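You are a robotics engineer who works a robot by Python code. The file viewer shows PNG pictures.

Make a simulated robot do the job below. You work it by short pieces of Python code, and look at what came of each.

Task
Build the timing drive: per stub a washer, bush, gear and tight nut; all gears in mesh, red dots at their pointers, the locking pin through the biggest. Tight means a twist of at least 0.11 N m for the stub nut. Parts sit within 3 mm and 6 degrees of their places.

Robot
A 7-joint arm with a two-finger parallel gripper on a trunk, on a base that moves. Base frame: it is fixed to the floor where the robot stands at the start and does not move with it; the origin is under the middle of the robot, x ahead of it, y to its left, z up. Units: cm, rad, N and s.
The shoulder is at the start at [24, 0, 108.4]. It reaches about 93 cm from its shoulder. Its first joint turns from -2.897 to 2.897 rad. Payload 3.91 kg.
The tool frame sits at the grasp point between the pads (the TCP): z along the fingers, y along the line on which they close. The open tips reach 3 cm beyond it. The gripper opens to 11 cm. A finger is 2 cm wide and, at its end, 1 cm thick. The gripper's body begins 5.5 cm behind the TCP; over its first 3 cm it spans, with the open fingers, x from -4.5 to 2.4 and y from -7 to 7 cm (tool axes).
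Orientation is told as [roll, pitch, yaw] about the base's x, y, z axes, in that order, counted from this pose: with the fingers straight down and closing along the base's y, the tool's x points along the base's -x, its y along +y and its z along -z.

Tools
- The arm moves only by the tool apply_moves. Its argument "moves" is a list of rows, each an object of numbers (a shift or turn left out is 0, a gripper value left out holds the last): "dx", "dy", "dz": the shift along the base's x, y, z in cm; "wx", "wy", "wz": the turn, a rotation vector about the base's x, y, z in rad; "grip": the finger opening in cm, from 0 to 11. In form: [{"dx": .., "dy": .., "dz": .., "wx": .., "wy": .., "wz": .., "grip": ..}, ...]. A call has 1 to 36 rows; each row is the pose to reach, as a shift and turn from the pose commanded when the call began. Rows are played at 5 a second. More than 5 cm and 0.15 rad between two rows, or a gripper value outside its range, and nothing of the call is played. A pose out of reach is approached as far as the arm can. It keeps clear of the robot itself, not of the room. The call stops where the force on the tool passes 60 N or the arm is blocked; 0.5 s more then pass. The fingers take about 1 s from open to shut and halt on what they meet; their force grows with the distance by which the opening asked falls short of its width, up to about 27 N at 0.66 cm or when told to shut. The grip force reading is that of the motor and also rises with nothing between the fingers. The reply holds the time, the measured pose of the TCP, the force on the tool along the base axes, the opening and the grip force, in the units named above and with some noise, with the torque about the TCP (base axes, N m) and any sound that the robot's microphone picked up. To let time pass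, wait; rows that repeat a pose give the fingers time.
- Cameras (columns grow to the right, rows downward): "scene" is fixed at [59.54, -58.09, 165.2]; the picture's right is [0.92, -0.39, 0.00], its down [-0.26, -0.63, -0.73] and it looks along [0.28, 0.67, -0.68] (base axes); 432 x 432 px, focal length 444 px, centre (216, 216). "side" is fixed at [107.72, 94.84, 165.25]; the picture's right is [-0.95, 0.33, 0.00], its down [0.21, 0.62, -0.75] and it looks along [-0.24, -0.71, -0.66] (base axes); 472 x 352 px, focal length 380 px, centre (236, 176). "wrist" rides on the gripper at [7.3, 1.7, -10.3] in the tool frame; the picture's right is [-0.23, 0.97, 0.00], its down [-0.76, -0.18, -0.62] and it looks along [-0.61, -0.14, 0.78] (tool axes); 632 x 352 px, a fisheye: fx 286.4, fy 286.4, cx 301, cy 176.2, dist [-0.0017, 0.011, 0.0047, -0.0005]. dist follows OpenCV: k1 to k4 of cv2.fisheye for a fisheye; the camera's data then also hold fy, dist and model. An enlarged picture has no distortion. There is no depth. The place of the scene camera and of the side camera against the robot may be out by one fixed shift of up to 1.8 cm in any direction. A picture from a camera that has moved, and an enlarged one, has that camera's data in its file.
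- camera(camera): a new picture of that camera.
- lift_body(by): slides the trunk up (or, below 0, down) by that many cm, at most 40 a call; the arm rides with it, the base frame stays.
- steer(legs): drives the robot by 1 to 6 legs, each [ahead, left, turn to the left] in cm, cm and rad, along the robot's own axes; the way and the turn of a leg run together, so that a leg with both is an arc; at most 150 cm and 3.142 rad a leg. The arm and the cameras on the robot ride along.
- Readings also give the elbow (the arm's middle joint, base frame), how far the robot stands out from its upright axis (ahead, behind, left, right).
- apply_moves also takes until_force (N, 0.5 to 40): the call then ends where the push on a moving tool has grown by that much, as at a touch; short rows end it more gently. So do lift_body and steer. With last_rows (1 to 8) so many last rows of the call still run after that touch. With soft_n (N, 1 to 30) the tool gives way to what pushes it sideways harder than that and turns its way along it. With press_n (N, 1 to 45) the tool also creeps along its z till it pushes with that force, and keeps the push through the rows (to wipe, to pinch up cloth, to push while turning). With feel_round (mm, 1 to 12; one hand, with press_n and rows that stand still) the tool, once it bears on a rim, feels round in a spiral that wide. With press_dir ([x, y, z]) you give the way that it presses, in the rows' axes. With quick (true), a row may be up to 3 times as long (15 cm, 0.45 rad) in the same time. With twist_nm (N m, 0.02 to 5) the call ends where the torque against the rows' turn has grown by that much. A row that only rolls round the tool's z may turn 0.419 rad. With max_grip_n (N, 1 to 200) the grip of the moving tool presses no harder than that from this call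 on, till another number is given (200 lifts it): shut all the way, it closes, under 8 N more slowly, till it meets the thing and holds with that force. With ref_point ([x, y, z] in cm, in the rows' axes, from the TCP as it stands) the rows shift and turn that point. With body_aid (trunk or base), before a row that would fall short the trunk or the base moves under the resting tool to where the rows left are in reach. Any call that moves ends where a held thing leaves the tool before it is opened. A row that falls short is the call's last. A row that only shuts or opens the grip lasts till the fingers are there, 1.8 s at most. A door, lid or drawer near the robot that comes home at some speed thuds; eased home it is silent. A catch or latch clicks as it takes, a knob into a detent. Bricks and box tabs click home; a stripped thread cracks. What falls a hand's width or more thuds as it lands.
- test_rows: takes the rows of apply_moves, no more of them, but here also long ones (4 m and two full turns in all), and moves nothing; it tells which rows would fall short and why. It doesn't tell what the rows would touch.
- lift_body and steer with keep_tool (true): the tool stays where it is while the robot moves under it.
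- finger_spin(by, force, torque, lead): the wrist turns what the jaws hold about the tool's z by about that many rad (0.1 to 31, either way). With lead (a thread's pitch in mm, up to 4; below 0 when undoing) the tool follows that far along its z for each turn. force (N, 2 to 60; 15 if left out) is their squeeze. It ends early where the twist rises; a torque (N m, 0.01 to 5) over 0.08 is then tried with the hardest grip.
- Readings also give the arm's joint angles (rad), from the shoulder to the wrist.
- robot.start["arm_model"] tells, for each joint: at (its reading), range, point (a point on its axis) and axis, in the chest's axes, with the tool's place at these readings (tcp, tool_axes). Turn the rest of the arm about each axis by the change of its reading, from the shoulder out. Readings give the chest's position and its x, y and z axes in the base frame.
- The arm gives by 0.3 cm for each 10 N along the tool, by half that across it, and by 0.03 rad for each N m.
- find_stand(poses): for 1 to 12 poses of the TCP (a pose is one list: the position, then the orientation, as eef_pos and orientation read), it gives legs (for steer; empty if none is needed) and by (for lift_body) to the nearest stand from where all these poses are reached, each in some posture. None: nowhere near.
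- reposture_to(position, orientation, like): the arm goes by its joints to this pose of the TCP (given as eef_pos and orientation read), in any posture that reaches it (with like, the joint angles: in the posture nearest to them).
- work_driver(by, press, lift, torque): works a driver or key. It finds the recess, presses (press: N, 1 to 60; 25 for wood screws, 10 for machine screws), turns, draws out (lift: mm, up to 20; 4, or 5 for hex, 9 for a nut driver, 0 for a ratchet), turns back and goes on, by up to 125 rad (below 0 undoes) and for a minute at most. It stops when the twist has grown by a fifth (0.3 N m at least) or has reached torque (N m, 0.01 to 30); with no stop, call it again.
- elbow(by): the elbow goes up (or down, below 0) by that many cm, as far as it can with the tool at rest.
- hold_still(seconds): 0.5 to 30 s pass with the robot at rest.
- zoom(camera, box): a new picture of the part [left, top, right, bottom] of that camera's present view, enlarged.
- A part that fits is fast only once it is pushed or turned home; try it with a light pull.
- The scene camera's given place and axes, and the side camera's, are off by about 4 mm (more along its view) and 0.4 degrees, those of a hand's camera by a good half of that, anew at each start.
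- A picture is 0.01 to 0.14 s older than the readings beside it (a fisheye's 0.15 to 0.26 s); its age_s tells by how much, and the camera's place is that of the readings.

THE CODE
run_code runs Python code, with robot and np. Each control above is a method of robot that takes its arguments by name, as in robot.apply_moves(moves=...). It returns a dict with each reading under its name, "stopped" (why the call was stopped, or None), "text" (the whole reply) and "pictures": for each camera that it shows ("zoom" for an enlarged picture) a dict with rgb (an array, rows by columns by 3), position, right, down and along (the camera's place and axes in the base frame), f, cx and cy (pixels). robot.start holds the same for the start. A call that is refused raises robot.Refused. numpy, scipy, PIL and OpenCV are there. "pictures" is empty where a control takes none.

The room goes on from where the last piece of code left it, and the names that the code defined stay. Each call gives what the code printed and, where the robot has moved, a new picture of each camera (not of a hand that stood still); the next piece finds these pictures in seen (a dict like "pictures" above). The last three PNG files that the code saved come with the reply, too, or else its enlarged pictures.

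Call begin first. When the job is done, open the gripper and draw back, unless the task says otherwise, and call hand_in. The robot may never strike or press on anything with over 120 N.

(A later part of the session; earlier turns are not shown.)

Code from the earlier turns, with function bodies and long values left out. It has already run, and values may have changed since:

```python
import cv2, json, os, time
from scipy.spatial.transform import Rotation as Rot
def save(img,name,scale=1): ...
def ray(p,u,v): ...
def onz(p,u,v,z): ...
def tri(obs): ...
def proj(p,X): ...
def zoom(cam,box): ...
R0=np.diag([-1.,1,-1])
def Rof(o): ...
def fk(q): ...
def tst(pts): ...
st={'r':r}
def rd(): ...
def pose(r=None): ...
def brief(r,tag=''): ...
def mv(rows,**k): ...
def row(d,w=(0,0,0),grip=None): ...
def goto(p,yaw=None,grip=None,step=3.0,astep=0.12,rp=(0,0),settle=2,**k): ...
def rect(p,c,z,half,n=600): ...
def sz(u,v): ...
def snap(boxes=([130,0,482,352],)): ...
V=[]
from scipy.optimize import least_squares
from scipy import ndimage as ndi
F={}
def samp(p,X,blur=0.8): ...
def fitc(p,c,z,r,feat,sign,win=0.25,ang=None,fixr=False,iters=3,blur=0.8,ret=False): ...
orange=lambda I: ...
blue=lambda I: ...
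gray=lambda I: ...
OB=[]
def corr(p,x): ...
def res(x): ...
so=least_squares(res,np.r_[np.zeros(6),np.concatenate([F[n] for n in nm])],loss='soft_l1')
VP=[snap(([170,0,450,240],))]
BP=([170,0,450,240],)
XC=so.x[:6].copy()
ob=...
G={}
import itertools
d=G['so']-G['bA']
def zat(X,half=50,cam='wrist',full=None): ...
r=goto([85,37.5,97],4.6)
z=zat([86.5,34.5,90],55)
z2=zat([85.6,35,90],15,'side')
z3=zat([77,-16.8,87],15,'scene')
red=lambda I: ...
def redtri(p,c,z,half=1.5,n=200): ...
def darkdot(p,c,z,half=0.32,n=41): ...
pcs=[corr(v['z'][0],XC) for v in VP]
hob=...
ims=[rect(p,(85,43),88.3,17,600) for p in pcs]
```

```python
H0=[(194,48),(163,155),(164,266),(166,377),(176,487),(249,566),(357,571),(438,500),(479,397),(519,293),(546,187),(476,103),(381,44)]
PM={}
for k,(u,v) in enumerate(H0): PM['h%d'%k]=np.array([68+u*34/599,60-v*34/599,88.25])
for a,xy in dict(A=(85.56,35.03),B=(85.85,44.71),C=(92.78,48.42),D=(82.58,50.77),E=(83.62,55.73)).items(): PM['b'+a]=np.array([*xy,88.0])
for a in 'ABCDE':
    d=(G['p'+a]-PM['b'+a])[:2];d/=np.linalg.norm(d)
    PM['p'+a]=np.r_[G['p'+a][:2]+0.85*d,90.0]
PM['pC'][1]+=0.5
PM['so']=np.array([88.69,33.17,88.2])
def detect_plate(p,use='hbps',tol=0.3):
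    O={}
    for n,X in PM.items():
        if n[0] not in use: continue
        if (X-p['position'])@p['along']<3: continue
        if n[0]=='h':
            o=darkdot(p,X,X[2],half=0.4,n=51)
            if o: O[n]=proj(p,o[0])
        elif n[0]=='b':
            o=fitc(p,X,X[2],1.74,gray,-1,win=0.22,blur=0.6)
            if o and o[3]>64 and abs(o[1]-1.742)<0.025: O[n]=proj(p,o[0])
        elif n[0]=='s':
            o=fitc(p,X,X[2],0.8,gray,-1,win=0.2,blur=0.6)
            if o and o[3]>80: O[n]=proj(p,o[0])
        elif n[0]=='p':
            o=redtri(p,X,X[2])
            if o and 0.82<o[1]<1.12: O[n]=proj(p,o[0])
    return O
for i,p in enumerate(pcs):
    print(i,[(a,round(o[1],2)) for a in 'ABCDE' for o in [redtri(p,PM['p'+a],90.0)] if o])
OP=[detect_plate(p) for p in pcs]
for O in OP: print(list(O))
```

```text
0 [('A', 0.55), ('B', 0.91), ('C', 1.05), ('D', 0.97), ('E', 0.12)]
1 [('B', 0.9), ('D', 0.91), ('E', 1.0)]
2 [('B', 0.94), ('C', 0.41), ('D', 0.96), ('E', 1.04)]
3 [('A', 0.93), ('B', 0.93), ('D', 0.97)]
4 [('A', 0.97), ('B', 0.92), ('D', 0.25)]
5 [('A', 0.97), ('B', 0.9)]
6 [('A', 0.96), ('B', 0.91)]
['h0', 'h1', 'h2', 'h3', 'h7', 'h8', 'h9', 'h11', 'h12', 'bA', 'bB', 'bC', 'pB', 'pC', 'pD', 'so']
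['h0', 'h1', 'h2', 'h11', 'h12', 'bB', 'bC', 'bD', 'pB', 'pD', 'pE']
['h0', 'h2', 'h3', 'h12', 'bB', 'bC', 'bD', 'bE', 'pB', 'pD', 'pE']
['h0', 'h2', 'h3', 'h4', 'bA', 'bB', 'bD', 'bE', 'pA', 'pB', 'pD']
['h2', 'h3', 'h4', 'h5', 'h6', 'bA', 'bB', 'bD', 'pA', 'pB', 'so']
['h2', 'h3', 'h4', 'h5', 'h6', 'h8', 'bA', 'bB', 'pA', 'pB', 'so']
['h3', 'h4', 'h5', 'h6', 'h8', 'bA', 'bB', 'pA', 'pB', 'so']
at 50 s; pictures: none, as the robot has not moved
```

```python
def pert(p,tcp,e):
    Rm=Rot.from_rotvec(e[3:6]).as_matrix()
    q=dict(p);q['position']=tcp+Rm@(p['position']-tcp)+e[:3]
    for k in('right','down','along'): q[k]=Rm@p[k]
    return q
views=[(VP[i]['z'][0],VP[i]['pos'],OP[i]) for i in range(len(VP))]+[(V[i]['z'][0],V[i]['pos'],{n:uv for j,n,uv in OB if j==i}) for i in range(len(V))]
def bundle(views,PTS,sig_t=0.06,sig_r=0.002):
    cnt={}
    for _,_,O in views:
        for n in O: cnt[n]=cnt.get(n,0)+1
    nm=[n for n in PTS if n in cnt];grp=sorted(set(n[0] for n in nm));nv=len(views)
    x0=np.r_[XC,np.zeros(6*nv),np.concatenate([PTS[n][:2] for n in nm]),[np.mean([PTS[n][2] for n in nm if n[0]==g]) for g in grp]]
    def unpack(x):
        o=6+6*nv
        return {n:np.r_[x[o+2*k:o+2*k+2],x[o+2*len(nm)+grp.index(n[0])]] for k,n in enumerate(nm)}
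    def res(x):
        Pt=unpack(x);out=[]
        for i,(p,tcp,O) in enumerate(views):
            q=pert(corr(p,x[:6]),tcp,x[6+6*i:12+6*i])
            ns=[n for n in O if n in Pt]
            e=proj(q,np.array([Pt[n] for n in ns]))-np.array([O[n] for n in ns])
            w=np.array([1/(0.25 if n[0]=='h' else 0.8 if n[0]=='p' else 0.4) for n in ns])*560/p['f']
            out.append((e*w[:,None]).ravel())
        E=x[6:6+6*nv].reshape(-1,6)
        return np.concatenate(out+[(E/([sig_t]*3+[sig_r]*3)).ravel(),x[:3]/0.25,x[3:6]/0.004])
    so=least_squares(res,x0,loss='soft_l1',f_scale=2,x_scale='jac')
    return so,unpack(so.x)
PTS={**PM,**F}
so,Pt=bundle(views,PTS)
nv=len(views);nr=len(so.fun)-6-6*nv
print(so.x[:6]*[1,1,1,57.3,57.3,57.3],np.sqrt(np.mean(so.fun[:nr]**2)),np.abs(so.fun[:nr]).max())
print(np.sqrt(np.diag(np.linalg.inv(so.jac.T@so.jac)))[:6]*[1,1,1,57.3,57.3,57.3])
print(so.x[6:6+6*nv].reshape(-1,6)*[10,10,10,1000,1000,1000])
for n,v in Pt.items(): print(n,v)
for a,b in ['AB','BC','BD','DE']: print(a,b,np.linalg.norm(Pt['b'+a]-Pt['b'+b]))
for a in 'ABCDE':
    d=Pt['p'+a]-Pt['b'+a];print(a,np.linalg.norm(d[:2]),np.degrees(np.arctan2(d[1],d[0])))
d=Pt['so']-Pt['bA'];print(np.linalg.norm(d[:2]),np.degrees(np.arctan2(d[1],d[0])))
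```

```text
[ 0.068 -0.033 -0.033 -0.043  0.04  -0.004] 0.2838757815641952 1.1673274340294497
[0.034 0.16  0.198 0.072 0.131 0.158]
[[-0.088  0.254  0.142 -0.684 -0.294 -0.933]
 [-0.457  0.215 -0.119  0.511  0.831 -0.231]
 [ 0.277 -0.37  -0.195  0.805 -0.26   0.259]
 [-0.174  0.217  0.097  0.369  0.452 -0.231]
 [ 0.372 -0.055 -0.641 -0.106 -0.396  0.212]
 [ 0.118  0.288  0.485  0.066  0.286  0.566]
 [-0.055 -0.614  0.191  0.015 -0.185  0.054]
 [-0.483  0.522 -0.056  0.176  0.175  1.347]
 [ 0.324  0.082 -0.544 -0.217 -0.46   0.496]
 [-0.234 -0.776  0.153  0.317  0.439  0.14 ]
 [ 0.317  0.279  0.538  0.024 -0.28  -1.015]
 [ 0.461 -0.129  0.169 -0.314 -0.517  0.432]
 [ 0.623  0.644  1.091  0.771 -0.458 -0.823]
 [-0.531 -0.442 -0.891  0.085  0.868 -0.562]
 [-0.473 -0.209 -0.366  0.384 -0.514  0.38 ]]
h0 [79.225 57.311 88.405]
h1 [77.401 51.292 88.405]
h2 [77.416 45.008 88.405]
h3 [77.464 38.726 88.405]
h4 [77.961 32.503 88.405]
h5 [82.028 27.942 88.405]
h6 [88.125 27.583 88.405]
h7 [92.702 31.629 88.405]
h8 [95.07  37.451 88.405]
h9 [97.393 43.292 88.405]
h11 [95.069 54.093 88.405]
h12 [89.755 57.452 88.405]
bA [85.501 35.139 88.413]
bB [85.856 44.624 88.413]
bC [92.648 48.209 88.413]
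bD [82.693 50.609 88.413]
bE [83.742 55.474 88.413]
pA [79.437 31.935 90.226]
pB [80.536 43.246 90.226]
pC [92.852 53.303 90.226]
pD [78.563 51.142 90.226]
pE [82.592 59.041 90.226]
so [88.577 33.227 88.655]
W1 [ 76.945 -16.78   87.751]
W2 [77.828 -9.776 87.751]
W3 [78.718 -2.763 87.751]
W4 [79.602  4.25  87.751]
B2 [ 67.475 -16.652  89.267]
B4 [71.011 -7.541 89.267]
B5 [74.597  2.961 89.267]
A B 9.49093175733749
B C 7.680316702623136
B D 6.769914932110485
D E 4.97721624971568
A 6.858881208322017 -152.15186679256777
B 5.495873474555544 -165.48068690046006
C 5.097545567291771 87.70888086035777
D 4.164359280464884 172.64575582768254
E 3.7474066462165028 107.87327171478927
3.6222144287749027 -31.86654189116723
at 50 s; pictures: none, as the robot has not moved
```

```python
XC=so.x[:6].copy()
for n in PM:
    if n in Pt: PM[n]=Pt[n]
PM['h10']=np.r_[PM['h10'][:2]+[-0.1,-0.05],Pt['h0'][2]]
F.update({n:Pt[n] for n in F})
RB=1.713
def detect_plate(p,use='hbps'):
    O={}
    for n,X in PM.items():
        if n[0] not in use or n=='h10': continue
        if (X-p['position'])@p['along']<3: continue
        if n[0]=='h':
            o=darkdot(p,X,X[2],half=0.36,n=51)
            if o: O[n]=proj(p,o[0])
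        elif n[0]=='b':
            o=fitc(p,X,X[2],RB,gray,-1,win=0.2,blur=0.6)
            if o and o[3]>64 and abs(o[1]-RB)<0.025: O[n]=proj(p,o[0])
        elif n[0]=='s':
            o=fitc(p,X,X[2],0.8,gray,-1,win=0.2,blur=0.6)
            if o and o[3]>80: O[n]=proj(p,o[0])
        elif n[0]=='p':
            o=redtri(p,X,X[2])
            if o and 0.84<o[1]<1.06: O[n]=proj(p,o[0])
    return O
def localize(ps,tcp,use='hbps',verbose=False):
    Os=[detect_plate(p,use) for p in ps]
    def res(e):
        out=[]
        for p,O in zip(ps,Os):
            if not O: continue
            q=pert(p,tcp,e);ns=list(O);X=np.array([PM[n] for n in ns])
            d=np.linalg.norm(X-p['position'],axis=1)
            er=(proj(q,X)-np.array([O[n] for n in ns]))*(d/p['f'])[:,None]
            w=np.array([1/(0.008 if n[0]=='h' else 0.025 if n[0]=='p' else 0.012) for n in ns])
            out.append((er*w[:,None]).ravel())
        return np.concatenate(out+[e/([0.06]*3+[0.0006]*3)])
    s=least_squares(res,np.zeros(6),loss='cauchy',f_scale=2.5,x_scale=[.05]*3+[.001]*3)
    ns=[n for O in Os for n in O]
    sd=np.sqrt(np.diag(np.linalg.inv(s.jac.T@s.jac)))[:3]
    if verbose: print('loc',ns,'e',s.x[:3],'sd',sd,'rms',round(float(np.sqrt(np.mean(s.fun[:-6]**2))),2) if ns else None)
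    return s.x,ns,sd
def look(boxes=BP,use='hbps',verbose=False):
    r=rd();tcp=np.array(r['eef_pos'])
    ps=[corr(zoom('wrist',b),XC) for b in boxes]
    e,ns,sd=localize(ps,tcp,use,verbose)
    return dict(e=e,tcp=tcp+e[:3],rd=tcp,ori=np.array(r['orientation']),ps=[pert(p,tcp,e) for p in ps],ns=ns,sd=sd)
r=goto([85,42,99],2.15)
l0=look(verbose=True);cum=np.zeros(3)
for d in [(0,0,0),(0.05,0,0),(0.05,0,0),(0,0.05,0),(-0.1,0,0),(0,-0.05,0),(0,0,-1),(0,0,-1),(0,0,1),(0,0,1),(0.2,0.2,0),(-0.2,-0.2,0)]:
    mv([row(d)]*2);cum+=d;l=look()
    print(cum,'true-cmd',l['tcp']-l0['tcp']-cum,'read-cmd',l['rd']-l0['rd']-cum,l['ori'],len(l['ns']))
```

```text
loc ['h2', 'h3', 'h4', 'h8', 'h11', 'h12', 'bA', 'bB', 'pA', 'pB', 'pD'] e [ 0.027 -0.031  0.022] sd [0.008 0.006 0.006] rms 0.47
[0. 0. 0.] true-cmd [-0.003  0.002 -0.002] read-cmd [0. 0. 0.] [-0.001  0.002  2.154] 14
[0.05 0.   0.  ] true-cmd [-0.205  0.031  0.243] read-cmd [-0.18 -0.05  0.13] [-0.003  0.002  2.154] 12
[0.1 0.  0. ] true-cmd [-0.149 -0.12  -0.018] read-cmd [-0.03 -0.12  0.02] [-0.001  0.002  2.154] 13
[0.1  0.05 0.  ] true-cmd [-0.161 -0.171 -0.026] read-cmd [-0.04 -0.17  0.02] [-0.003  0.002  2.154] 14
[0.   0.05 0.  ] true-cmd [-0.175 -0.018  0.021] read-cmd [-0.11 -0.1   0.04] [-0.003  0.002  2.154] 14
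[0. 0. 0.] true-cmd [-0.275 -0.2    0.376] read-cmd [-0.2  -0.04  0.28] [-0.003  0.002  2.154] 10
[ 0.  0. -1.] true-cmd [-0.11  -0.053  0.147] read-cmd [-0.11 -0.18  0.22] [-0.001  0.002  2.153] 11
[ 0.  0. -2.] true-cmd [-0.103 -0.089  0.069] read-cmd [-0.05 -0.07  0.07] [0.002 0.003 2.154] 7
[ 0.  0. -1.] true-cmd [ 0.016 -0.229  0.151] read-cmd [-0.01 -0.21  0.13] [0.002 0.003 2.154] 11
[0. 0. 0.] true-cmd [-0.101  0.012  0.063] read-cmd [-0.07 -0.09  0.11] [0.002 0.003 2.154] 13
[0.2 0.2 0. ] true-cmd [-0.164 -0.054  0.11 ] read-cmd [-0.11 -0.03  0.13] [-0.001  0.002  2.152] 13
[0. 0. 0.] true-cmd [-0.173 -0.12   0.27 ] read-cmd [-0.07 -0.05  0.2 ] [-0.003  0.002  2.152] 13
at 68 s; pictures: scene, wrist, side, 139_zoom.png, 142_zoom.png, 145_zoom.png
```

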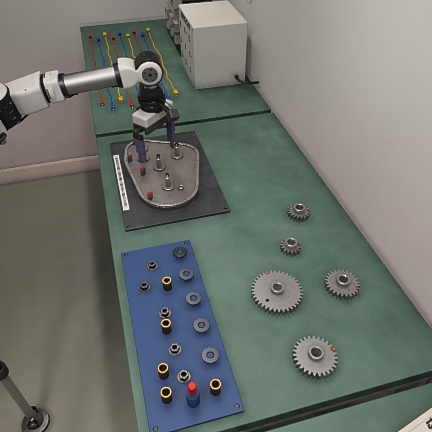

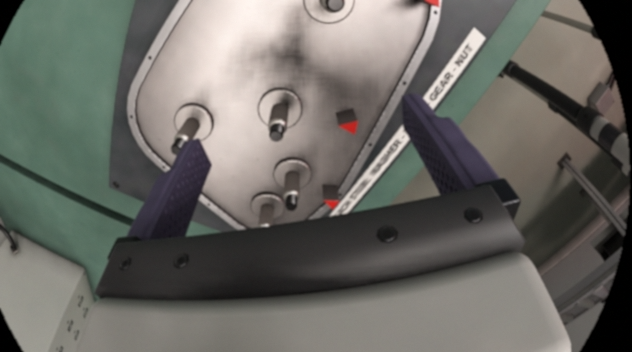

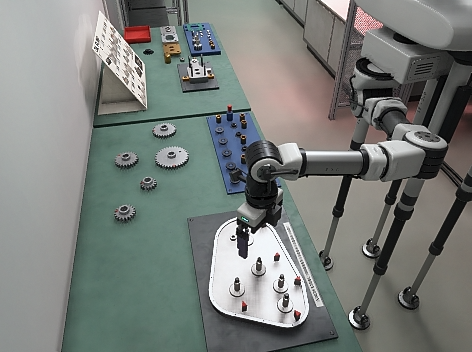

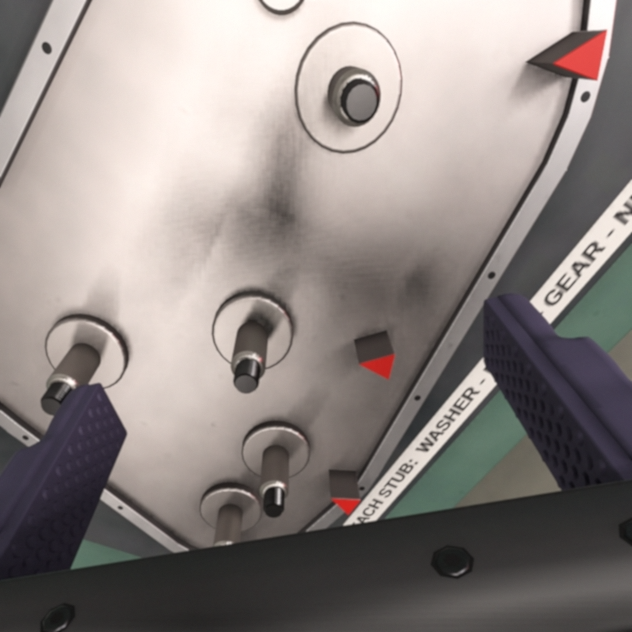

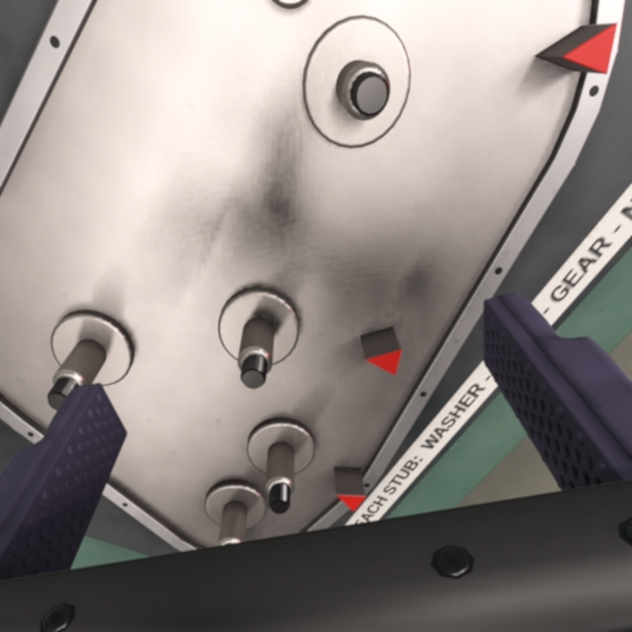

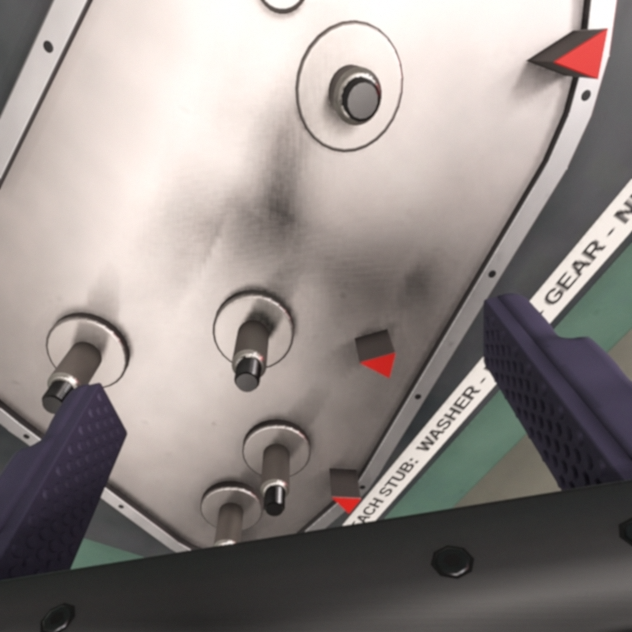

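```python
mv([row((0,0,1))]*2);cum+=(0,0,1)
for sh in [(0,0),(0.1,0),(0,0.1),(-0.1,-0.1)]:
    d=np.array([sh[0],sh[1],0.])
    mv([row(d+(0,0,1.5))]*2+[row(d+(0,0,0.75)),row(d),row(d)]);cum+=d;l=look()
    print(cum,'true-cmd',l['tcp']-l0['tcp']-cum,'read-cmd',l['rd']-l0['rd']-cum,l['ori'],len(l['ns']),st['r']['joint angles'],st['r']['chest position'])
    for k in range(2):
        d=np.array([0,0,-0.7]);mv([row(d)]*2);cum+=d;l=look()
        print('   ',cum,'true-cmd',l['tcp']-l0['tcp']-cum,'read-cmd',l['rd']-l0['rd']-cum,l['ori'],len(l['ns']),st['r']['joint angles'],st['r']['chest position'])
    mv([row((0,0,1.4))]);cum+=(0,0,1.4)
save(l['ps'][0]['rgb'][::4,::4],'a.png')
```

```text
[0. 0. 1.] true-cmd [-0.094 -0.12   0.036] read-cmd [-0.07 -0.16  0.03] [-0.002  0.001  2.154] 14 [-1.335, 1.754, 1.454, 1.504, 1.395, 1.696, 0.789] [27.5, 12.07, 108.41]
    [0.  0.  0.3] true-cmd [-0.119  0.051  0.197] read-cmd [-0.09 -0.04  0.27] [-0.002  0.001  2.154] 12 [-1.337, 1.745, 1.463, 1.511, 1.401, 1.686, 0.787] [27.5, 12.07, 108.41]
    [ 0.   0.  -0.4] true-cmd [-0.138 -0.12   0.103] read-cmd [-0.16 -0.17  0.11] [0.    0.001 2.154] 14 [-1.339, 1.737, 1.471, 1.518, 1.41, 1.677, 0.785] [27.5, 12.07, 108.41]
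[0.1 0.  1. ] true-cmd [-0.173 -0.081  0.266] read-cmd [-0.12 -0.14  0.22] [-0.002  0.     2.154] 14 [-1.33, 1.756, 1.456, 1.501, 1.393, 1.695, 0.791] [27.5, 12.07, 108.41]
    [0.1 0.  0.3] true-cmd [-0.115 -0.004  0.006] read-cmd [-0.06  0.04  0.14] [-0.002  0.     2.154] 12 [-1.332, 1.747, 1.464, 1.506, 1.401, 1.686, 0.789] [27.5, 12.07, 108.41]
    [ 0.1  0.  -0.4] true-cmd [ 0.026 -0.141  0.211] read-cmd [-0.04 -0.12  0.14] [0.    0.    2.154] 12 [-1.333, 1.737, 1.473, 1.513, 1.408, 1.676, 0.787] [27.5, 12.07, 108.41]
[0.1 0.1 1. ] true-cmd [-0.175 -0.014  0.112] read-cmd [-0.12 -0.04  0.1 ] [-0.001  0.002  2.153] 13 [-1.332, 1.756, 1.457, 1.499, 1.393, 1.693, 0.794] [27.5, 12.07, 108.41]
    [0.1 0.1 0.3] true-cmd [-0.029 -0.126  0.074] read-cmd [ 0.09 -0.24  0.16] [0.001 0.002 2.153] 13 [-1.33, 1.747, 1.468, 1.503, 1.401, 1.682, 0.792] [27.5, 12.07, 108.41]
    [ 0.1  0.1 -0.4] true-cmd [ 0.023 -0.081  0.011] read-cmd [-0.05 -0.08  0.01] [0.001 0.002 2.153] 12 [-1.335, 1.737, 1.475, 1.511, 1.408, 1.674, 0.789] [27.5, 12.07, 108.41]
[0. 0. 1.] true-cmd [ 0.161 -0.068  0.053] read-cmd [ 0.08 -0.07  0.08] [-0.001  0.001  2.153] 13 [-1.332, 1.758, 1.459, 1.501, 1.391, 1.691, 0.792] [27.5, 12.07, 108.41]
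    [0.  0.  0.3] true-cmd [ 0.101 -0.34   0.171] read-cmd [ 0.09 -0.28  0.15] [0.001 0.001 2.153] 13 [-1.333, 1.747, 1.468, 1.508, 1.4, 1.682, 0.789] [27.5, 12.07, 108.41]
    [ 0.   0.  -0.4] true-cmd [-0.037 -0.194 -0.051] read-cmd [-0.05 -0.16  0.02] [-0.001  0.001  2.154] 13 [-1.339, 1.74, 1.475, 1.517, 1.407, 1.674, 0.787] [27.5, 12.07, 108.41]
at 87 s; pictures: scene, wrist, side, a.png
```

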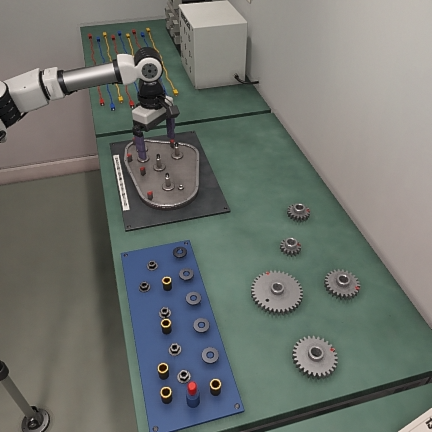

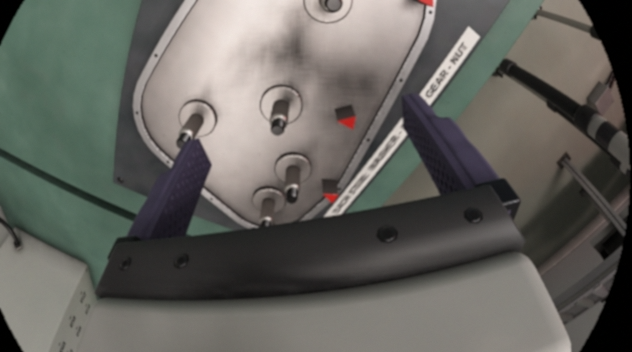

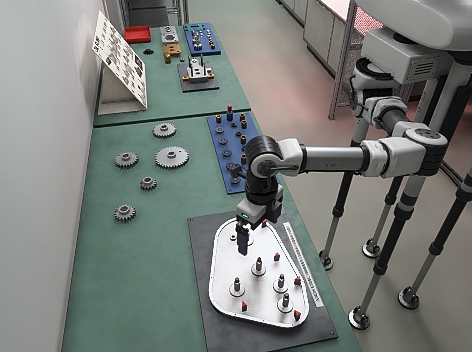

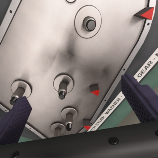

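```python
def rep(tag):
    global l
    l=look();print(tag,cum,'true-cmd',l['tcp']-l0['tcp']-cum,'read-cmd',l['rd']-l0['rd']-cum,l['ori'],len(l['ns']),st['r']['joint angles'],st['r']['chest position'])
rep('start')
for by in [1,-0.5,-0.5,-0.5,0.5]:
    r=robot.lift_body(by=by);cum[2]+=by;rep('lift')
r=robot.lift_body(by=-0.5,until_force=5);cum[2]-=0.5;rep('lift uf')
for d in [(0.001,0,0),(0.005,0,0),(0.01,0,0),(0.02,0,0),(0,0.02,0),(0,0,0.02)]:
    mv([row(d)]*2);cum+=d;rep('tiny')
mv([row((0,0,0),grip=8)]*2);rep('grip')
save(l['ps'][0]['rgb'][::4,::4],'a.png')
```

```text
start [0. 0. 1.] true-cmd [ 0.02  -0.313  0.178] read-cmd [-0.01 -0.2   0.16] [-0.003  0.002  2.155] 13 [-1.333, 1.758, 1.459, 1.504, 1.389, 1.691, 0.789] [27.5, 12.07, 108.41]
lift [0. 0. 2.] true-cmd [-0.126 -0.229  0.178] read-cmd [-0.08 -0.2   0.17] [0.    0.002 2.154] 13 [-1.332, 1.759, 1.452, 1.501, 1.389, 1.698, 0.791] [27.6, 12.11, 109.08]
lift [0.  0.  1.5] true-cmd [-0.076 -0.106  0.174] read-cmd [ 0.   -0.15  0.24] [0.    0.002 2.154] 14 [-1.333, 1.752, 1.457, 1.506, 1.395, 1.693, 0.789] [27.6, 12.11, 109.08]
lift [0. 0. 1.] true-cmd [-0.247 -0.127  0.209] read-cmd [-0.05 -0.17  0.07] [0.    0.002 2.154] 10 [-1.333, 1.751, 1.454, 1.506, 1.398, 1.696, 0.787] [27.57, 12.25, 108.58]
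lift [0.  0.  0.5] true-cmd [-0.056 -0.16   0.147] read-cmd [-0.14 -0.24  0.16] [0.    0.002 2.154] 14 [-1.333, 1.749, 1.452, 1.506, 1.4, 1.698, 0.787] [27.52, 12.11, 108.17]
lift [0. 0. 1.] true-cmd [-0.001 -0.212  0.156] read-cmd [-0.06 -0.11  0.1 ] [-0.003  0.001  2.152] 13 [-1.332, 1.754, 1.447, 1.501, 1.395, 1.703, 0.789] [27.52, 12.11, 108.17]
lift uf [0.  0.  0.5] true-cmd [-0.045 -0.157  0.172] read-cmd [-0.02 -0.2   0.21] [-0.001  0.001  2.152] 13 [-1.333, 1.749, 1.452, 1.506, 1.4, 1.698, 0.787] [27.52, 12.11, 108.17]
tiny [0.001 0.    0.5  ] true-cmd [-0.046 -0.156  0.18 ] read-cmd [-0.021 -0.2    0.22 ] [-0.003  0.001  2.152] 12 [-1.333, 1.749, 1.452, 1.506, 1.4, 1.698, 0.787] [27.52, 12.11, 108.17]
tiny [0.006 0.    0.5  ] true-cmd [-0.049 -0.154  0.172] read-cmd [-0.026 -0.2    0.21 ] [-0.003  0.001  2.152] 11 [-1.333, 1.749, 1.452, 1.506, 1.4, 1.698, 0.787] [27.52, 12.11, 108.17]
tiny [0.016 0.    0.5  ] true-cmd [-0.059 -0.155  0.172] read-cmd [-0.036 -0.2    0.21 ] [-0.003  0.001  2.152] 11 [-1.333, 1.749, 1.452, 1.506, 1.4, 1.698, 0.787] [27.52, 12.11, 108.17]
tiny [0.036 0.    0.5  ] true-cmd [-0.08  -0.155  0.172] read-cmd [-0.056 -0.2    0.21 ] [-0.003  0.001  2.152] 11 [-1.333, 1.749, 1.452, 1.506, 1.4, 1.698, 0.787] [27.52, 12.11, 108.17]
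tiny [0.036 0.02  0.5  ] true-cmd [-0.081 -0.176  0.168] read-cmd [-0.056 -0.22   0.21 ] [-0.003  0.001  2.152] 12 [-1.333, 1.749, 1.452, 1.506, 1.4, 1.698, 0.787] [27.52, 12.11, 108.17]
tiny [0.036 0.02  0.52 ] true-cmd [-0.08  -0.176  0.153] read-cmd [-0.056 -0.22   0.19 ] [-0.003  0.001  2.152] 12 [-1.333, 1.749, 1.452, 1.506, 1.4, 1.698, 0.787] [27.52, 12.11, 108.17]
grip [0.036 0.02  0.52 ] true-cmd [-0.079 -0.18   0.153] read-cmd [-0.056 -0.22   0.19 ] [-0.003  0.001  2.152] 13 [-1.333, 1.749, 1.452, 1.506, 1.4, 1.698, 0.787] [27.52, 12.11, 108.17]
at 102 s; pictures: scene, wrist, side, a.png
```

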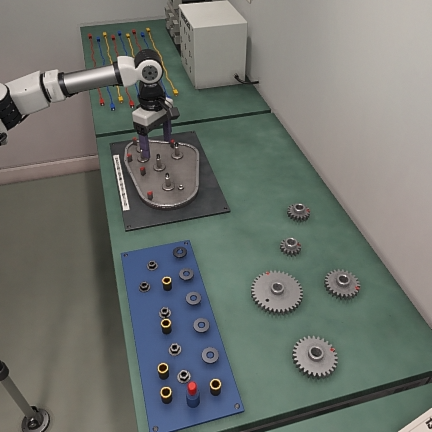

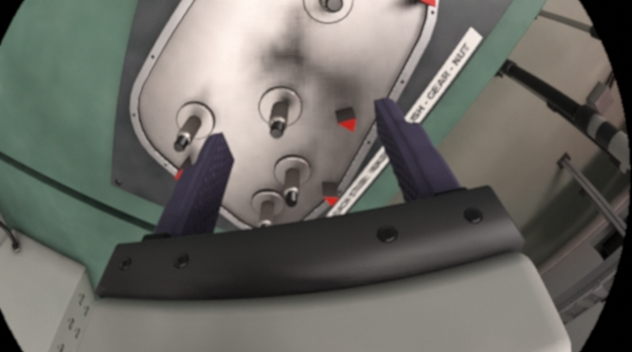

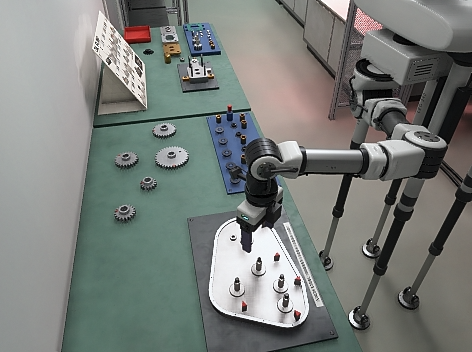

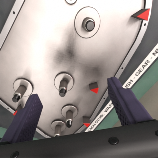

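```python
# tracking of the commanded pose: mean of (reading - summed commands)
TR=dict(cum=np.zeros(3),obs=[],Rcum=np.eye(3),robs=[])
def track_reset():
    TR['cum']=np.zeros(3);TR['obs']=[];TR['Rcum']=np.eye(3);TR['robs']=[]
def track_add(r,w=1):
    if np.linalg.norm(r.get('mean force',[0,0,0]) or [0,0,0])>99: return
    TR['obs'].append(np.array(r['eef_pos'])-TR['cum']);TR['robs'].append(TR['Rcum'].T@Rof(r['orientation']))
    TR['obs']=TR['obs'][-30:];TR['robs']=TR['robs'][-30:]
def cmd():
    if not TR['obs']: track_add(st['r'])
    return TR['cum']+np.mean(TR['obs'],0), TR['Rcum']@Rot.from_matrix(np.array(TR['robs'])).mean().as_matrix()
def mv(rows,free=True,**k):
    r=robot.apply_moves(moves=rows,**k); st['r']=r
    special=any(a in k for a in('press_n','soft_n','ref_point'))
    if r['stopped'] or special or 'short' in r['text']:
        track_reset()
    else:
        x=rows[-1];d=np.array([x['dx'],x['dy'],x['dz']]);w=np.array([x['wx'],x['wy'],x['wz']])
        TR['cum']=TR['cum']+d;TR['Rcum']=Rot.from_rotvec(w).as_matrix()@TR['Rcum']
        if free and (np.linalg.norm(d)>0.04 or np.linalg.norm(w)>0.003): track_add(r)
    return r
def pose(r=None): return cmd()
def yawnow():
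    return Rot.from_matrix(cmd()[1]@R0.T).as_euler('xyz')[2]
def goto(p,yaw=None,grip=None,step=3.0,astep=0.12,rp=(0,0),settle=2,dyaw=None,**k):
    P,Rm=cmd()
    if yaw is None: yaw=yawnow()
    Rt=Rof([rp[0],rp[1],yaw]); w=Rot.from_matrix(Rt@Rm.T).as_rotvec(); d=np.array(p,float)-P
    n=int(max(1,np.ceil(np.linalg.norm(d)/step),np.ceil(np.linalg.norm(w)/astep)))
    if n+settle>36:
        m=36-settle;h=m/n*0.98
        r=mv([row(d*h*(i+1)/m,w*h*(i+1)/m,grip) for i in range(m)]+[row(d*h,w*h,grip)]*settle,**k)
        if r['stopped']: print('STOP',r['text']);return r
        return goto(p,yaw,grip,step,astep,rp,settle,**k)
    rows=[row(d*(i+1)/n,w*(i+1)/n,grip) for i in range(n)]+[row(d,w,grip)]*settle
    r=mv(rows,**k)
    if r['stopped'] and 'until_force' not in k: print('STOP',r['text'])
    elif 'short' in r['text']: print('SHORT',r['text'])
    return r
def grip(g,n=4,**k):
    return mv([row((0,0,0),grip=g)]*n,**k)
track_reset();rd()
goto([92,39,99],2.15,grip=0)
goto([95.07,37.45,94],2.15);goto([95.07,37.45,92.5],2.15)
l=look(verbose=True);print(l['tcp'],l['rd'],cmd()[0])
r=goto([95.07,37.45,90.9],step=0.08,until_force=3);print(r['text'])
l=look(verbose=True);print(l['tcp'],l['rd'],st['r']['mean force'])
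save(l['ps'][0]['rgb'],'a.png')
```

```text
loc ['h7', 'h9', 'so'] e [ 0.109 -0.061  0.051] sd [0.007 0.006 0.013] rms 0.59
[95.209 37.459 92.431] [95.1  37.52 92.38] [95.08 37.47 92.47]
time_s: 109.6
eef_pos: [95.03, 37.44, 91.6]
orientation: [-0.004, 0.002, 2.15]
ft_force: [-0.4, 0.7, 0.7]
ft_torque: [0.01, 0.03, 0.04]
finger_gap: 0.01
gripper_force: 21.6
joint angles: [-1.038, 1.649, 1.576, 1.232, 1.496, 1.588, 0.792]
elbow: [59.04, 40.97, 111.07]
joints allow a turn about the tool's z of: [2.094, -3.84]
trunk travel left (down, up): [-59.6, 8.6]
robot x, y, heading: [13.53, 12.47, -0.007]
stands out: [87.3, 34.0, 35.6, 34.0]
chest position: [27.52, 12.11, 108.16]
chest axes: [[1.0, -0.006, 0.0001], [0.006, 1.0, 0.0001], [-0.0001, -0.0001, 1.0]]
stopped in row 14: the force on the tool changed by as much as was asked; the commanded pose now lies on the row's line, as far along as the tool got
loc ['h7', 'h9', 'so'] e [ 0.02  -0.024 -0.025] sd [0.007 0.007 0.013] rms 1.26
[95.21  37.316 91.435] [95.19 37.34 91.46] [-0.04, 0.09, 0.07]
at 110 s; pictures: scene, wrist, side, a.png
```

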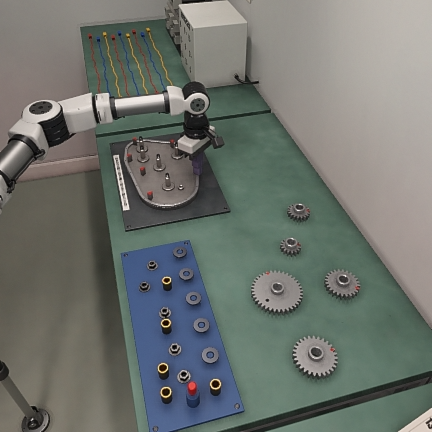

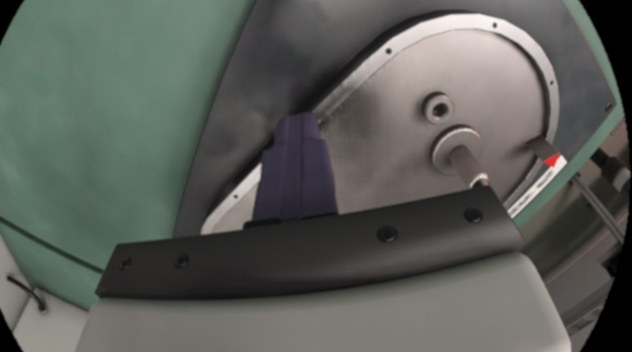

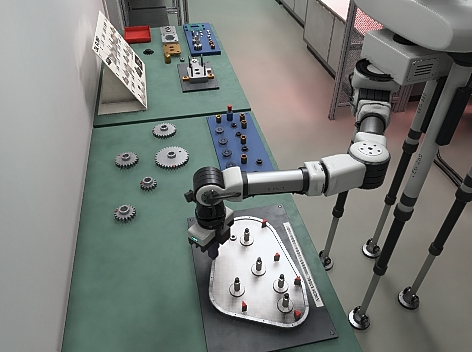

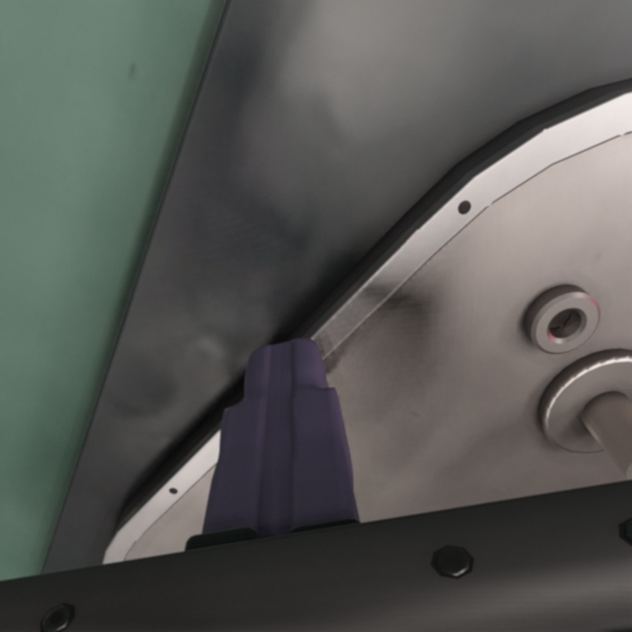

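```python
for k in range(2):
    mv([row((0,0,-0.1))]*2,free=False);l=look();print(l['tcp'],l['rd'],st['r']['mean force'])
mv([row((0,0,2)),row((0,0,4)),row((0,0,6)),row((0,0,6))]);track_reset()
goto([90,30,100],2.15)
def toolcam(z,r=None):
    """camera of picture z (already mount-corrected or not) in the tool frame, from the nominal mount"""
    r=r or st['r'];P=np.array(r['eef_pos']);Rm=Rof(r['orientation'])
    q=dict(z);q['position']=Rm.T@(z['position']-P)
    for k in('right','down','along'):q[k]=Rm.T@z[k]
    return q
def draw(p,polys,scale=1,cols=None):
    im=cv2.resize(p['rgb'],None,fx=scale,fy=scale,interpolation=cv2.INTER_CUBIC).copy()
    for i,P in enumerate(polys):
        uv=(proj(p,np.array(P,float))+0.5)*scale-0.5
        cv2.polylines(im,[np.round(uv*16).astype(np.int32)],False,(cols[i] if cols else (0,255,0)),1,cv2.LINE_AA,4)
    return im
def circ(c,r,z=None,n=73):
    t=np.linspace(0,2*np.pi,n);return np.c_[c[0]+r*np.cos(t),c[1]+r*np.sin(t),np.full(n,c[2] if z is None else z)]
grip(4.0);rd()
z=corr(zoom('wrist',[240,85,380,225]),XC);tc=toolcam(z);print(tc['position'],tc['right'],tc['down'],tc['along'],st['r']['finger_gap'])
g=st['r']['finger_gap']/2
polys=[[(1,s*g,-3),(1,s*g,3),(-1,s*g,3),(-1,s*g,-3)] for s in(1,-1)]+[[(1,s*g,3),(1,s*(g+1),3),(1,s*(g+1),0)] for s in (1,-1)]
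save(draw(tc,polys,1.6),'a.png')
```

```text
[95.308 37.248 91.601] [95.12 37.39 91.56] [0.65, -1.49, 1.96]
[95.292 37.254 91.591] [95.11 37.39 91.56] [0.56, -0.77, 4.39]
[  7.318   1.705 -10.092] [-0.227  0.974 -0.001] [-0.763 -0.178 -0.621] [-0.605 -0.14   0.783] 3.99
at 117 s; pictures: scene, wrist, side, a.png
```

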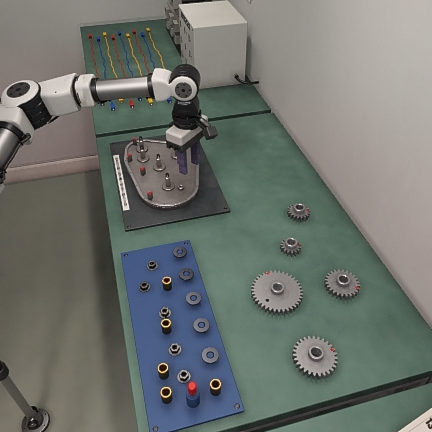

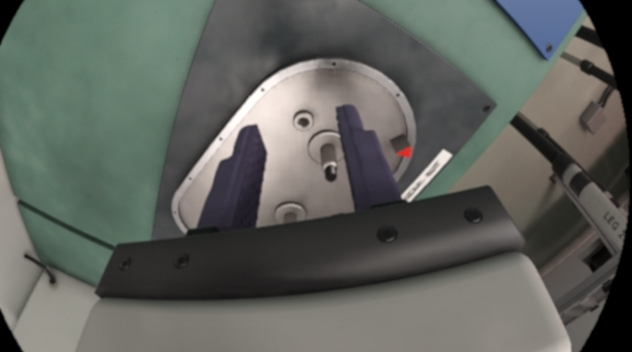

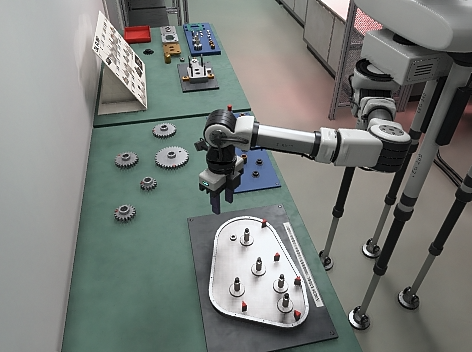

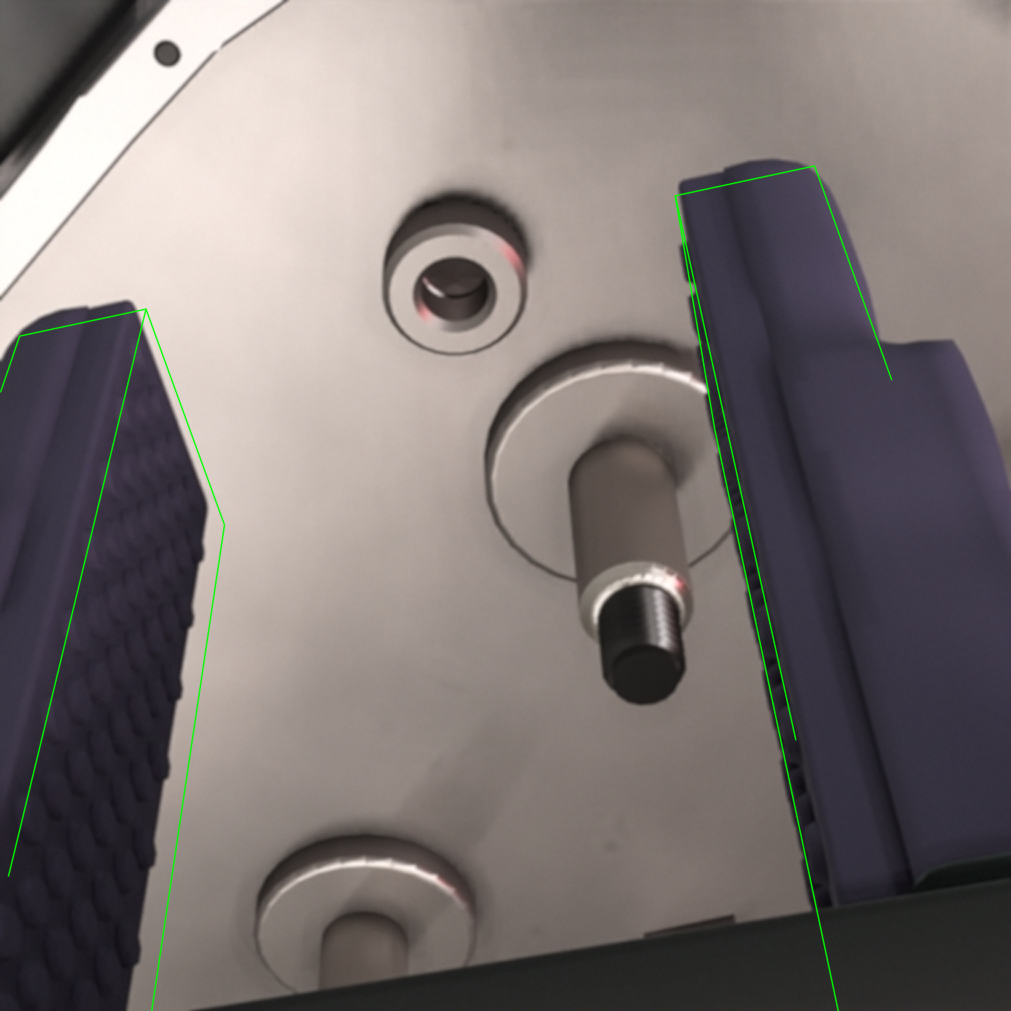

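```python
Ms=[];Bs=[]
for v in V+VP:
    p=v['z'][0];Rm=Rof(v['ori']);Ms.append(Rm.T@(p['position']-v['pos']));Bs.append(Rm.T@np.stack([p['right'],p['down'],p['along']],1))
Ms=np.array(Ms);print(Ms,Ms.mean(0),Ms.std(0))
BM=Rot.from_matrix(np.array(Bs)).mean().as_matrix();print(BM, [np.round((Rot.from_matrix(b@BM.T)).as_rotvec()*1000,1) for b in Bs])
MM=np.array([7.3,1.7,-10.3])
MC=MM+BM@XC[:3];BC=BM@Rot.from_rotvec(XC[3:]).as_matrix()
def toolof(p):
    B=np.stack([p['right'],p['down'],p['along']],1);Rm=B@BC.T
    return p['position']-Rm@MC,Rm
def toolcam(z):
    q={k:v for k,v in z.items()};q['position']=MC.copy();q['right'],q['down'],q['along']=BC.T
    return q
def look(boxes=BP,use='hbps',verbose=False):
    r=rd()
    ps=[corr(zoom('wrist',b),XC) for b in boxes];tcp,Rm=toolof(ps[0])
    e,ns,sd=localize(ps,tcp,use,verbose)
    ps=[pert(p,tcp,e) for p in ps];t2,R2=toolof(ps[0])
    return dict(e=e,tcp=t2,R=R2,cam=tcp,rd=np.array(r['eef_pos']),ori=np.array(r['orientation']),ps=ps,ns=ns,sd=sd)
goto([85,42,100],2.15,grip=8)
out=[]
for d in [(0,0,-0.7),(0,0,-0.7),(0,0,-0.7),(0.1,0,0),(0,0.1,0),(-0.1,0,0),(0,-0.1,0),(0,0,2.1),(0,0,-0.7),(0,0,-0.7),(0,0,-0.7),(0,0,-0.2),(0,0,-0.2)]:
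    mv([row(d)]*2);l=look();c=TR['cum'];out.append(np.r_[l['tcp']-c,l['cam']-c,l['rd']-c,l['ori']*1000])
out=np.array(out);print(out[:,:9].mean(0));print(out-np.r_[np.tile(out[:,:3].mean(0),3),0,0,2150]);print(out.std(0))
save(l['ps'][0]['rgb'][::4,::4],'a.png')
```

```text
[[  7.533   1.665 -10.437]
 [  7.422   1.757 -10.361]
 [  7.393   1.646 -10.313]
 [  7.335   1.782 -10.303]
 [  7.442   1.706 -10.348]
 [  7.476   1.622 -10.152]
 [  7.225   1.61  -10.368]
 [  7.345   1.785 -10.324]
 [  7.399   1.573 -10.405]
 [  7.227   1.649 -10.349]
 [  7.481   1.733 -10.352]
 [  7.363   1.743 -10.346]
 [  7.243   1.809 -10.311]
 [  7.103   1.844 -10.217]
 [  7.324   1.854 -10.314]] [  7.354   1.719 -10.327] [0.112 0.085 0.067]
[[-0.227 -0.761 -0.607]
 [ 0.974 -0.178 -0.141]
 [-0.    -0.624  0.782]] [array([-1.5,  0.8,  2.1]), array([-2.2,  1.3,  0.7]), array([-3.2,  0.1,  0.1]), array([-0.4,  0.4, -1.3]), array([-0.9,  0. ,  3. ]), array([ 1. ,  0.2, -0.9]), array([-0.8, -0.6, -0.3]), array([ 1.7, -1.7, -1.9]), array([-1.7, -0.5, -0.5]), array([ 2.4,  1.4, -0.4]), array([ 0.2, -0.4,  0.2]), array([ 1.5, -0.1, -0.7]), array([ 2.8, -0.8, -1.2]), array([-1. , -0.3,  0.4]), array([2. , 0.1, 0.9])]
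[95.158 37.276 97.345 95.148 37.264 97.349 95.106 37.353 97.35 ]
[[-0.006 -0.023 -0.045  0.035 -0.06  -0.046 -0.098 -0.001 -0.12  -4.     0.     1.   ]
 [-0.084 -0.004 -0.064 -0.181  0.049 -0.14  -0.148  0.089 -0.04  -4.     0.     1.   ]
 [-0.087  0.003 -0.06  -0.105 -0.017 -0.015 -0.118 -0.051 -0.13  -4.     0.     1.   ]
 [-0.05   0.048 -0.061  0.036  0.012 -0.022 -0.148  0.199 -0.07  -4.     0.     1.   ]
 [-0.011  0.038  0.045 -0.037  0.038  0.115 -0.118  0.199  0.09  -4.     0.     1.   ]
 [ 0.046 -0.063 -0.061 -0.039 -0.001  0.087 -0.118  0.009 -0.04  -4.     0.     1.   ]
 [ 0.013 -0.051  0.046 -0.03  -0.126  0.053  0.082  0.059  0.13  -4.     0.     1.   ]
 [ 0.046 -0.05   0.01   0.049 -0.13  -0.012  0.082  0.039  0.    -4.     0.     1.   ]
 [-0.003 -0.019 -0.025  0.052  0.034 -0.086 -0.148  0.009  0.03  -4.     0.     1.   ]
 [ 0.009 -0.04   0.056 -0.161 -0.157  0.023  0.062  0.019  0.02  -4.     0.     1.   ]
 [ 0.032  0.057  0.082  0.104  0.118  0.018  0.022  0.209  0.1   -4.     0.     1.   ]
 [ 0.044  0.05   0.053  0.055  0.11   0.09  -0.008  0.069  0.02  -4.     0.     1.   ]
 [ 0.051  0.053  0.025  0.095 -0.026 -0.017 -0.018  0.149  0.07  -4.     0.     1.   ]]
[0.046 0.043 0.052 0.089 0.084 0.069 0.088 0.083 0.079 0.    0.    0.   ]
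at 133 s; pictures: scene, wrist, side, a.png
```

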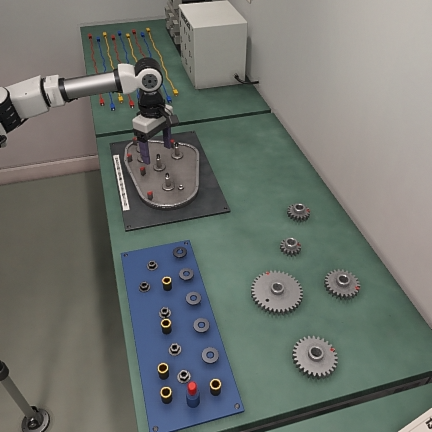

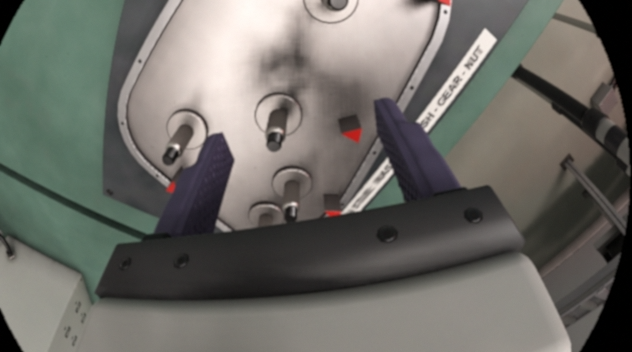

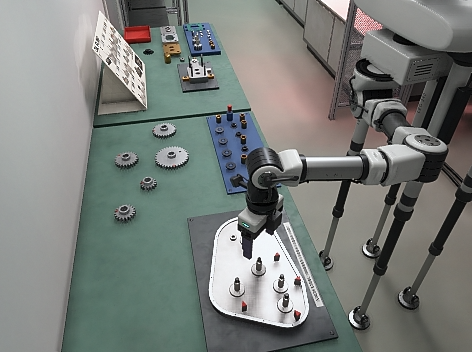

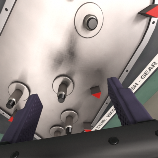

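```python
MM=np.array([7.33,1.71,-10.32]);MC=MM+BM@XC[:3]
goto([85,43,102],0.5,grip=11)
SP=[]
for yaw in list(np.arange(0.5,5.5,0.45))+list(np.arange(5.2,1.9,-0.45)):
    goto([85,43,102],yaw);l=look();SP.append((yaw,l,cmd()[0].copy(),TR['cum'].copy()))
A=[];b=[]
for yaw,l,c,cu in SP:
    print(round(yaw,2),l['tcp']-cu,len(l['ns']),l['sd'],l['R'][:2,2]*1000,l['e'][3:]*1000)
    A.append(np.c_[np.eye(2),l['R'][:2,:2]]);b.append((l['tcp']-cu)[:2])
x=np.linalg.lstsq(np.vstack(A),np.concatenate(b),rcond=None)[0];print(x,np.std(np.vstack(A)@x-np.concatenate(b)))
print(cmd()[0]-TR['cum'])
save(l['ps'][0]['rgb'][::4,::4],'a.png')
```

```text
0.5 [95.185 37.341 97.306] 14 [0.008 0.008 0.007] [-5.811  0.601] [0.131 0.324 1.579]
0.95 [95.168 37.345 97.288] 11 [0.009 0.008 0.008] [-6.57  -3.233] [0.15  0.189 0.275]
1.4 [95.202 37.313 97.39 ] 15 [0.008 0.008 0.007] [-4.892 -5.188] [-0.708 -0.074  3.174]
1.85 [95.189 37.334 97.389] 15 [0.009 0.008 0.006] [-1.757 -6.025] [-0.373  0.131 -0.06 ]
2.3 [95.205 37.421 97.335] 14 [0.009 0.011 0.008] [-0.988 -6.79 ] [ 0.853 -0.221  1.539]
2.75 [95.096 37.369 97.353] 10 [0.009 0.012 0.009] [-1.598 -6.689] [ 0.85  -0.125  0.821]
3.2 [95.135 37.369 97.316] 11 [0.009 0.012 0.007] [ 1.187 -3.084] [0.904 0.043 1.927]
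3.65 [95.128 37.374 97.299] 12 [0.009 0.009 0.008] [ 0.29  -1.646] [ 0.217 -0.015  1.203]
4.1 [95.085 37.39  97.266] 12 [0.009 0.008 0.008] [ 1.755 -1.131] [-0.142  0.016 -0.191]
4.55 [95.104 37.36  97.284] 15 [0.009 0.007 0.007] [ 1.631 -0.814] [0.294 0.042 0.482]
5.0 [95.091 37.356 97.28 ] 15 [0.009 0.007 0.008] [1.221 1.133] [0.133 0.441 0.318]
5.45 [95.091 37.371 97.264] 13 [0.009 0.009 0.009] [2.212 1.752] [0.418 0.312 0.502]
5.2 [95.065 37.269 97.267] 13 [0.009 0.008 0.008] [3.095 1.339] [0.254 0.278 0.091]
4.75 [95.083 37.276 97.251] 15 [0.009 0.007 0.007] [2.761 0.218] [0.018 0.219 0.759]
4.3 [95.086 37.337 97.284] 14 [0.009 0.007 0.007] [5.939 1.533] [ 0.083  0.296 -0.276]
3.85 [95.124 37.34  97.322] 13 [0.009 0.01  0.008] [ 6.115 -0.137] [-0.599  0.253 -0.223]
3.4 [95.119 37.378 97.291] 11 [0.009 0.009 0.007] [ 3.966 -4.292] [ 0.225 -0.195 -1.956]
2.95 [95.112 37.397 97.284] 11 [0.01  0.01  0.011] [ 1.808 -5.234] [ 0.07  -0.264  0.057]
2.5 [95.11  37.403 97.321] 14 [0.013 0.008 0.007] [ 1.735 -4.707] [ 0.066 -0.976  1.006]
2.05 [95.072 37.33  97.319] 12 [0.009 0.007 0.006] [-0.187 -6.032] [-0.134  0.05   0.103]
[95.128 37.344 -0.009 -0.037] 0.03143035898181239
[95.111 37.387 97.32 ]
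at 171 s; pictures: scene, wrist, side, a.png
```

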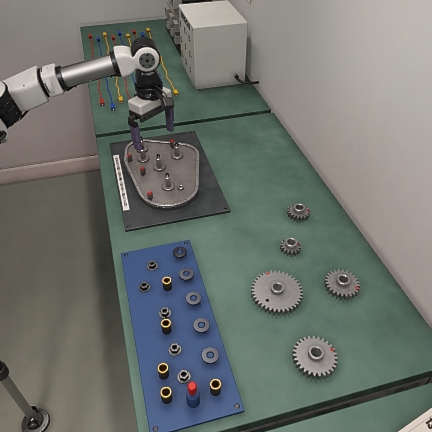

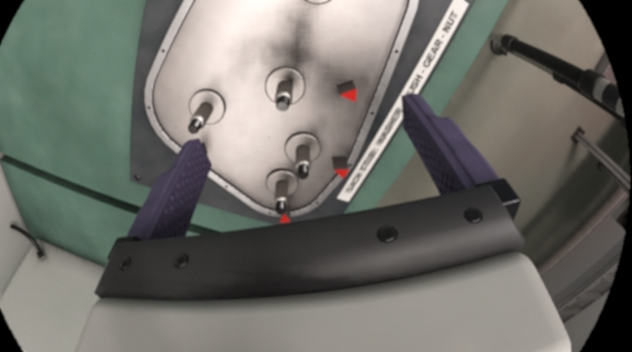

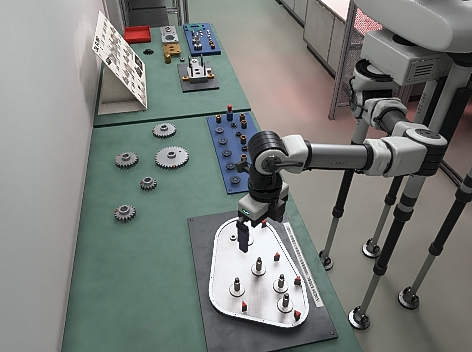

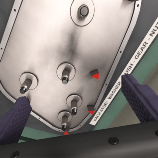

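```python
MC=MC+np.array([-0.009,-0.037,0])
F['W5']=2*F['W4']-F['W3']
YW=2.15
goto([84,25,102],YW,grip=5)
goto([F['W5'][0],F['W5'][1],98],YW)
goto([F['W5'][0],F['W5'][1],93.5],YW);rd()
BT=[250,70,370,190]
z=corr(zoom('wrist',BT),XC)
print(toolof(z)[0],cmd()[0])
for rr,ft,sg in [(1.68,blue,1),(1.66,gray,0),(0.62,blue,-1),(0.76,gray,0)]:
    print(fitc(z,F['W5'],87.75,rr,ft,sg,win=0.15))
save(z['rgb'],'a.png',1.5)
z2=zat(F['W5'],14,'side');z3=zat(F['W4'],14,'side');z4=zat(F['B5'],14,'side')
save(np.hstack([cv2.resize(a['rgb'],(500,500)) for a in (z2,z3,z4)]),'b.png')
```

```text
[80.488 11.236 93.616] [80.493 11.268 93.505]
(array([80.306, 11.19 , 87.75 ]), np.float64(1.7199062797576308), 0.0034207290739933782, 120)
(array([80.267, 11.231, 87.75 ]), np.float64(1.684820412079616), 0.006932148862922594, 105)
(array([80.371, 11.193, 87.75 ]), np.float64(0.6782920464732387), 0.012639013169442215, 91)
(array([80.39 , 11.213, 87.75 ]), np.float64(0.6965172588117957), 0.013318935091646777, 78)
at 176 s; pictures: scene, wrist, side, a.png, b.png
```

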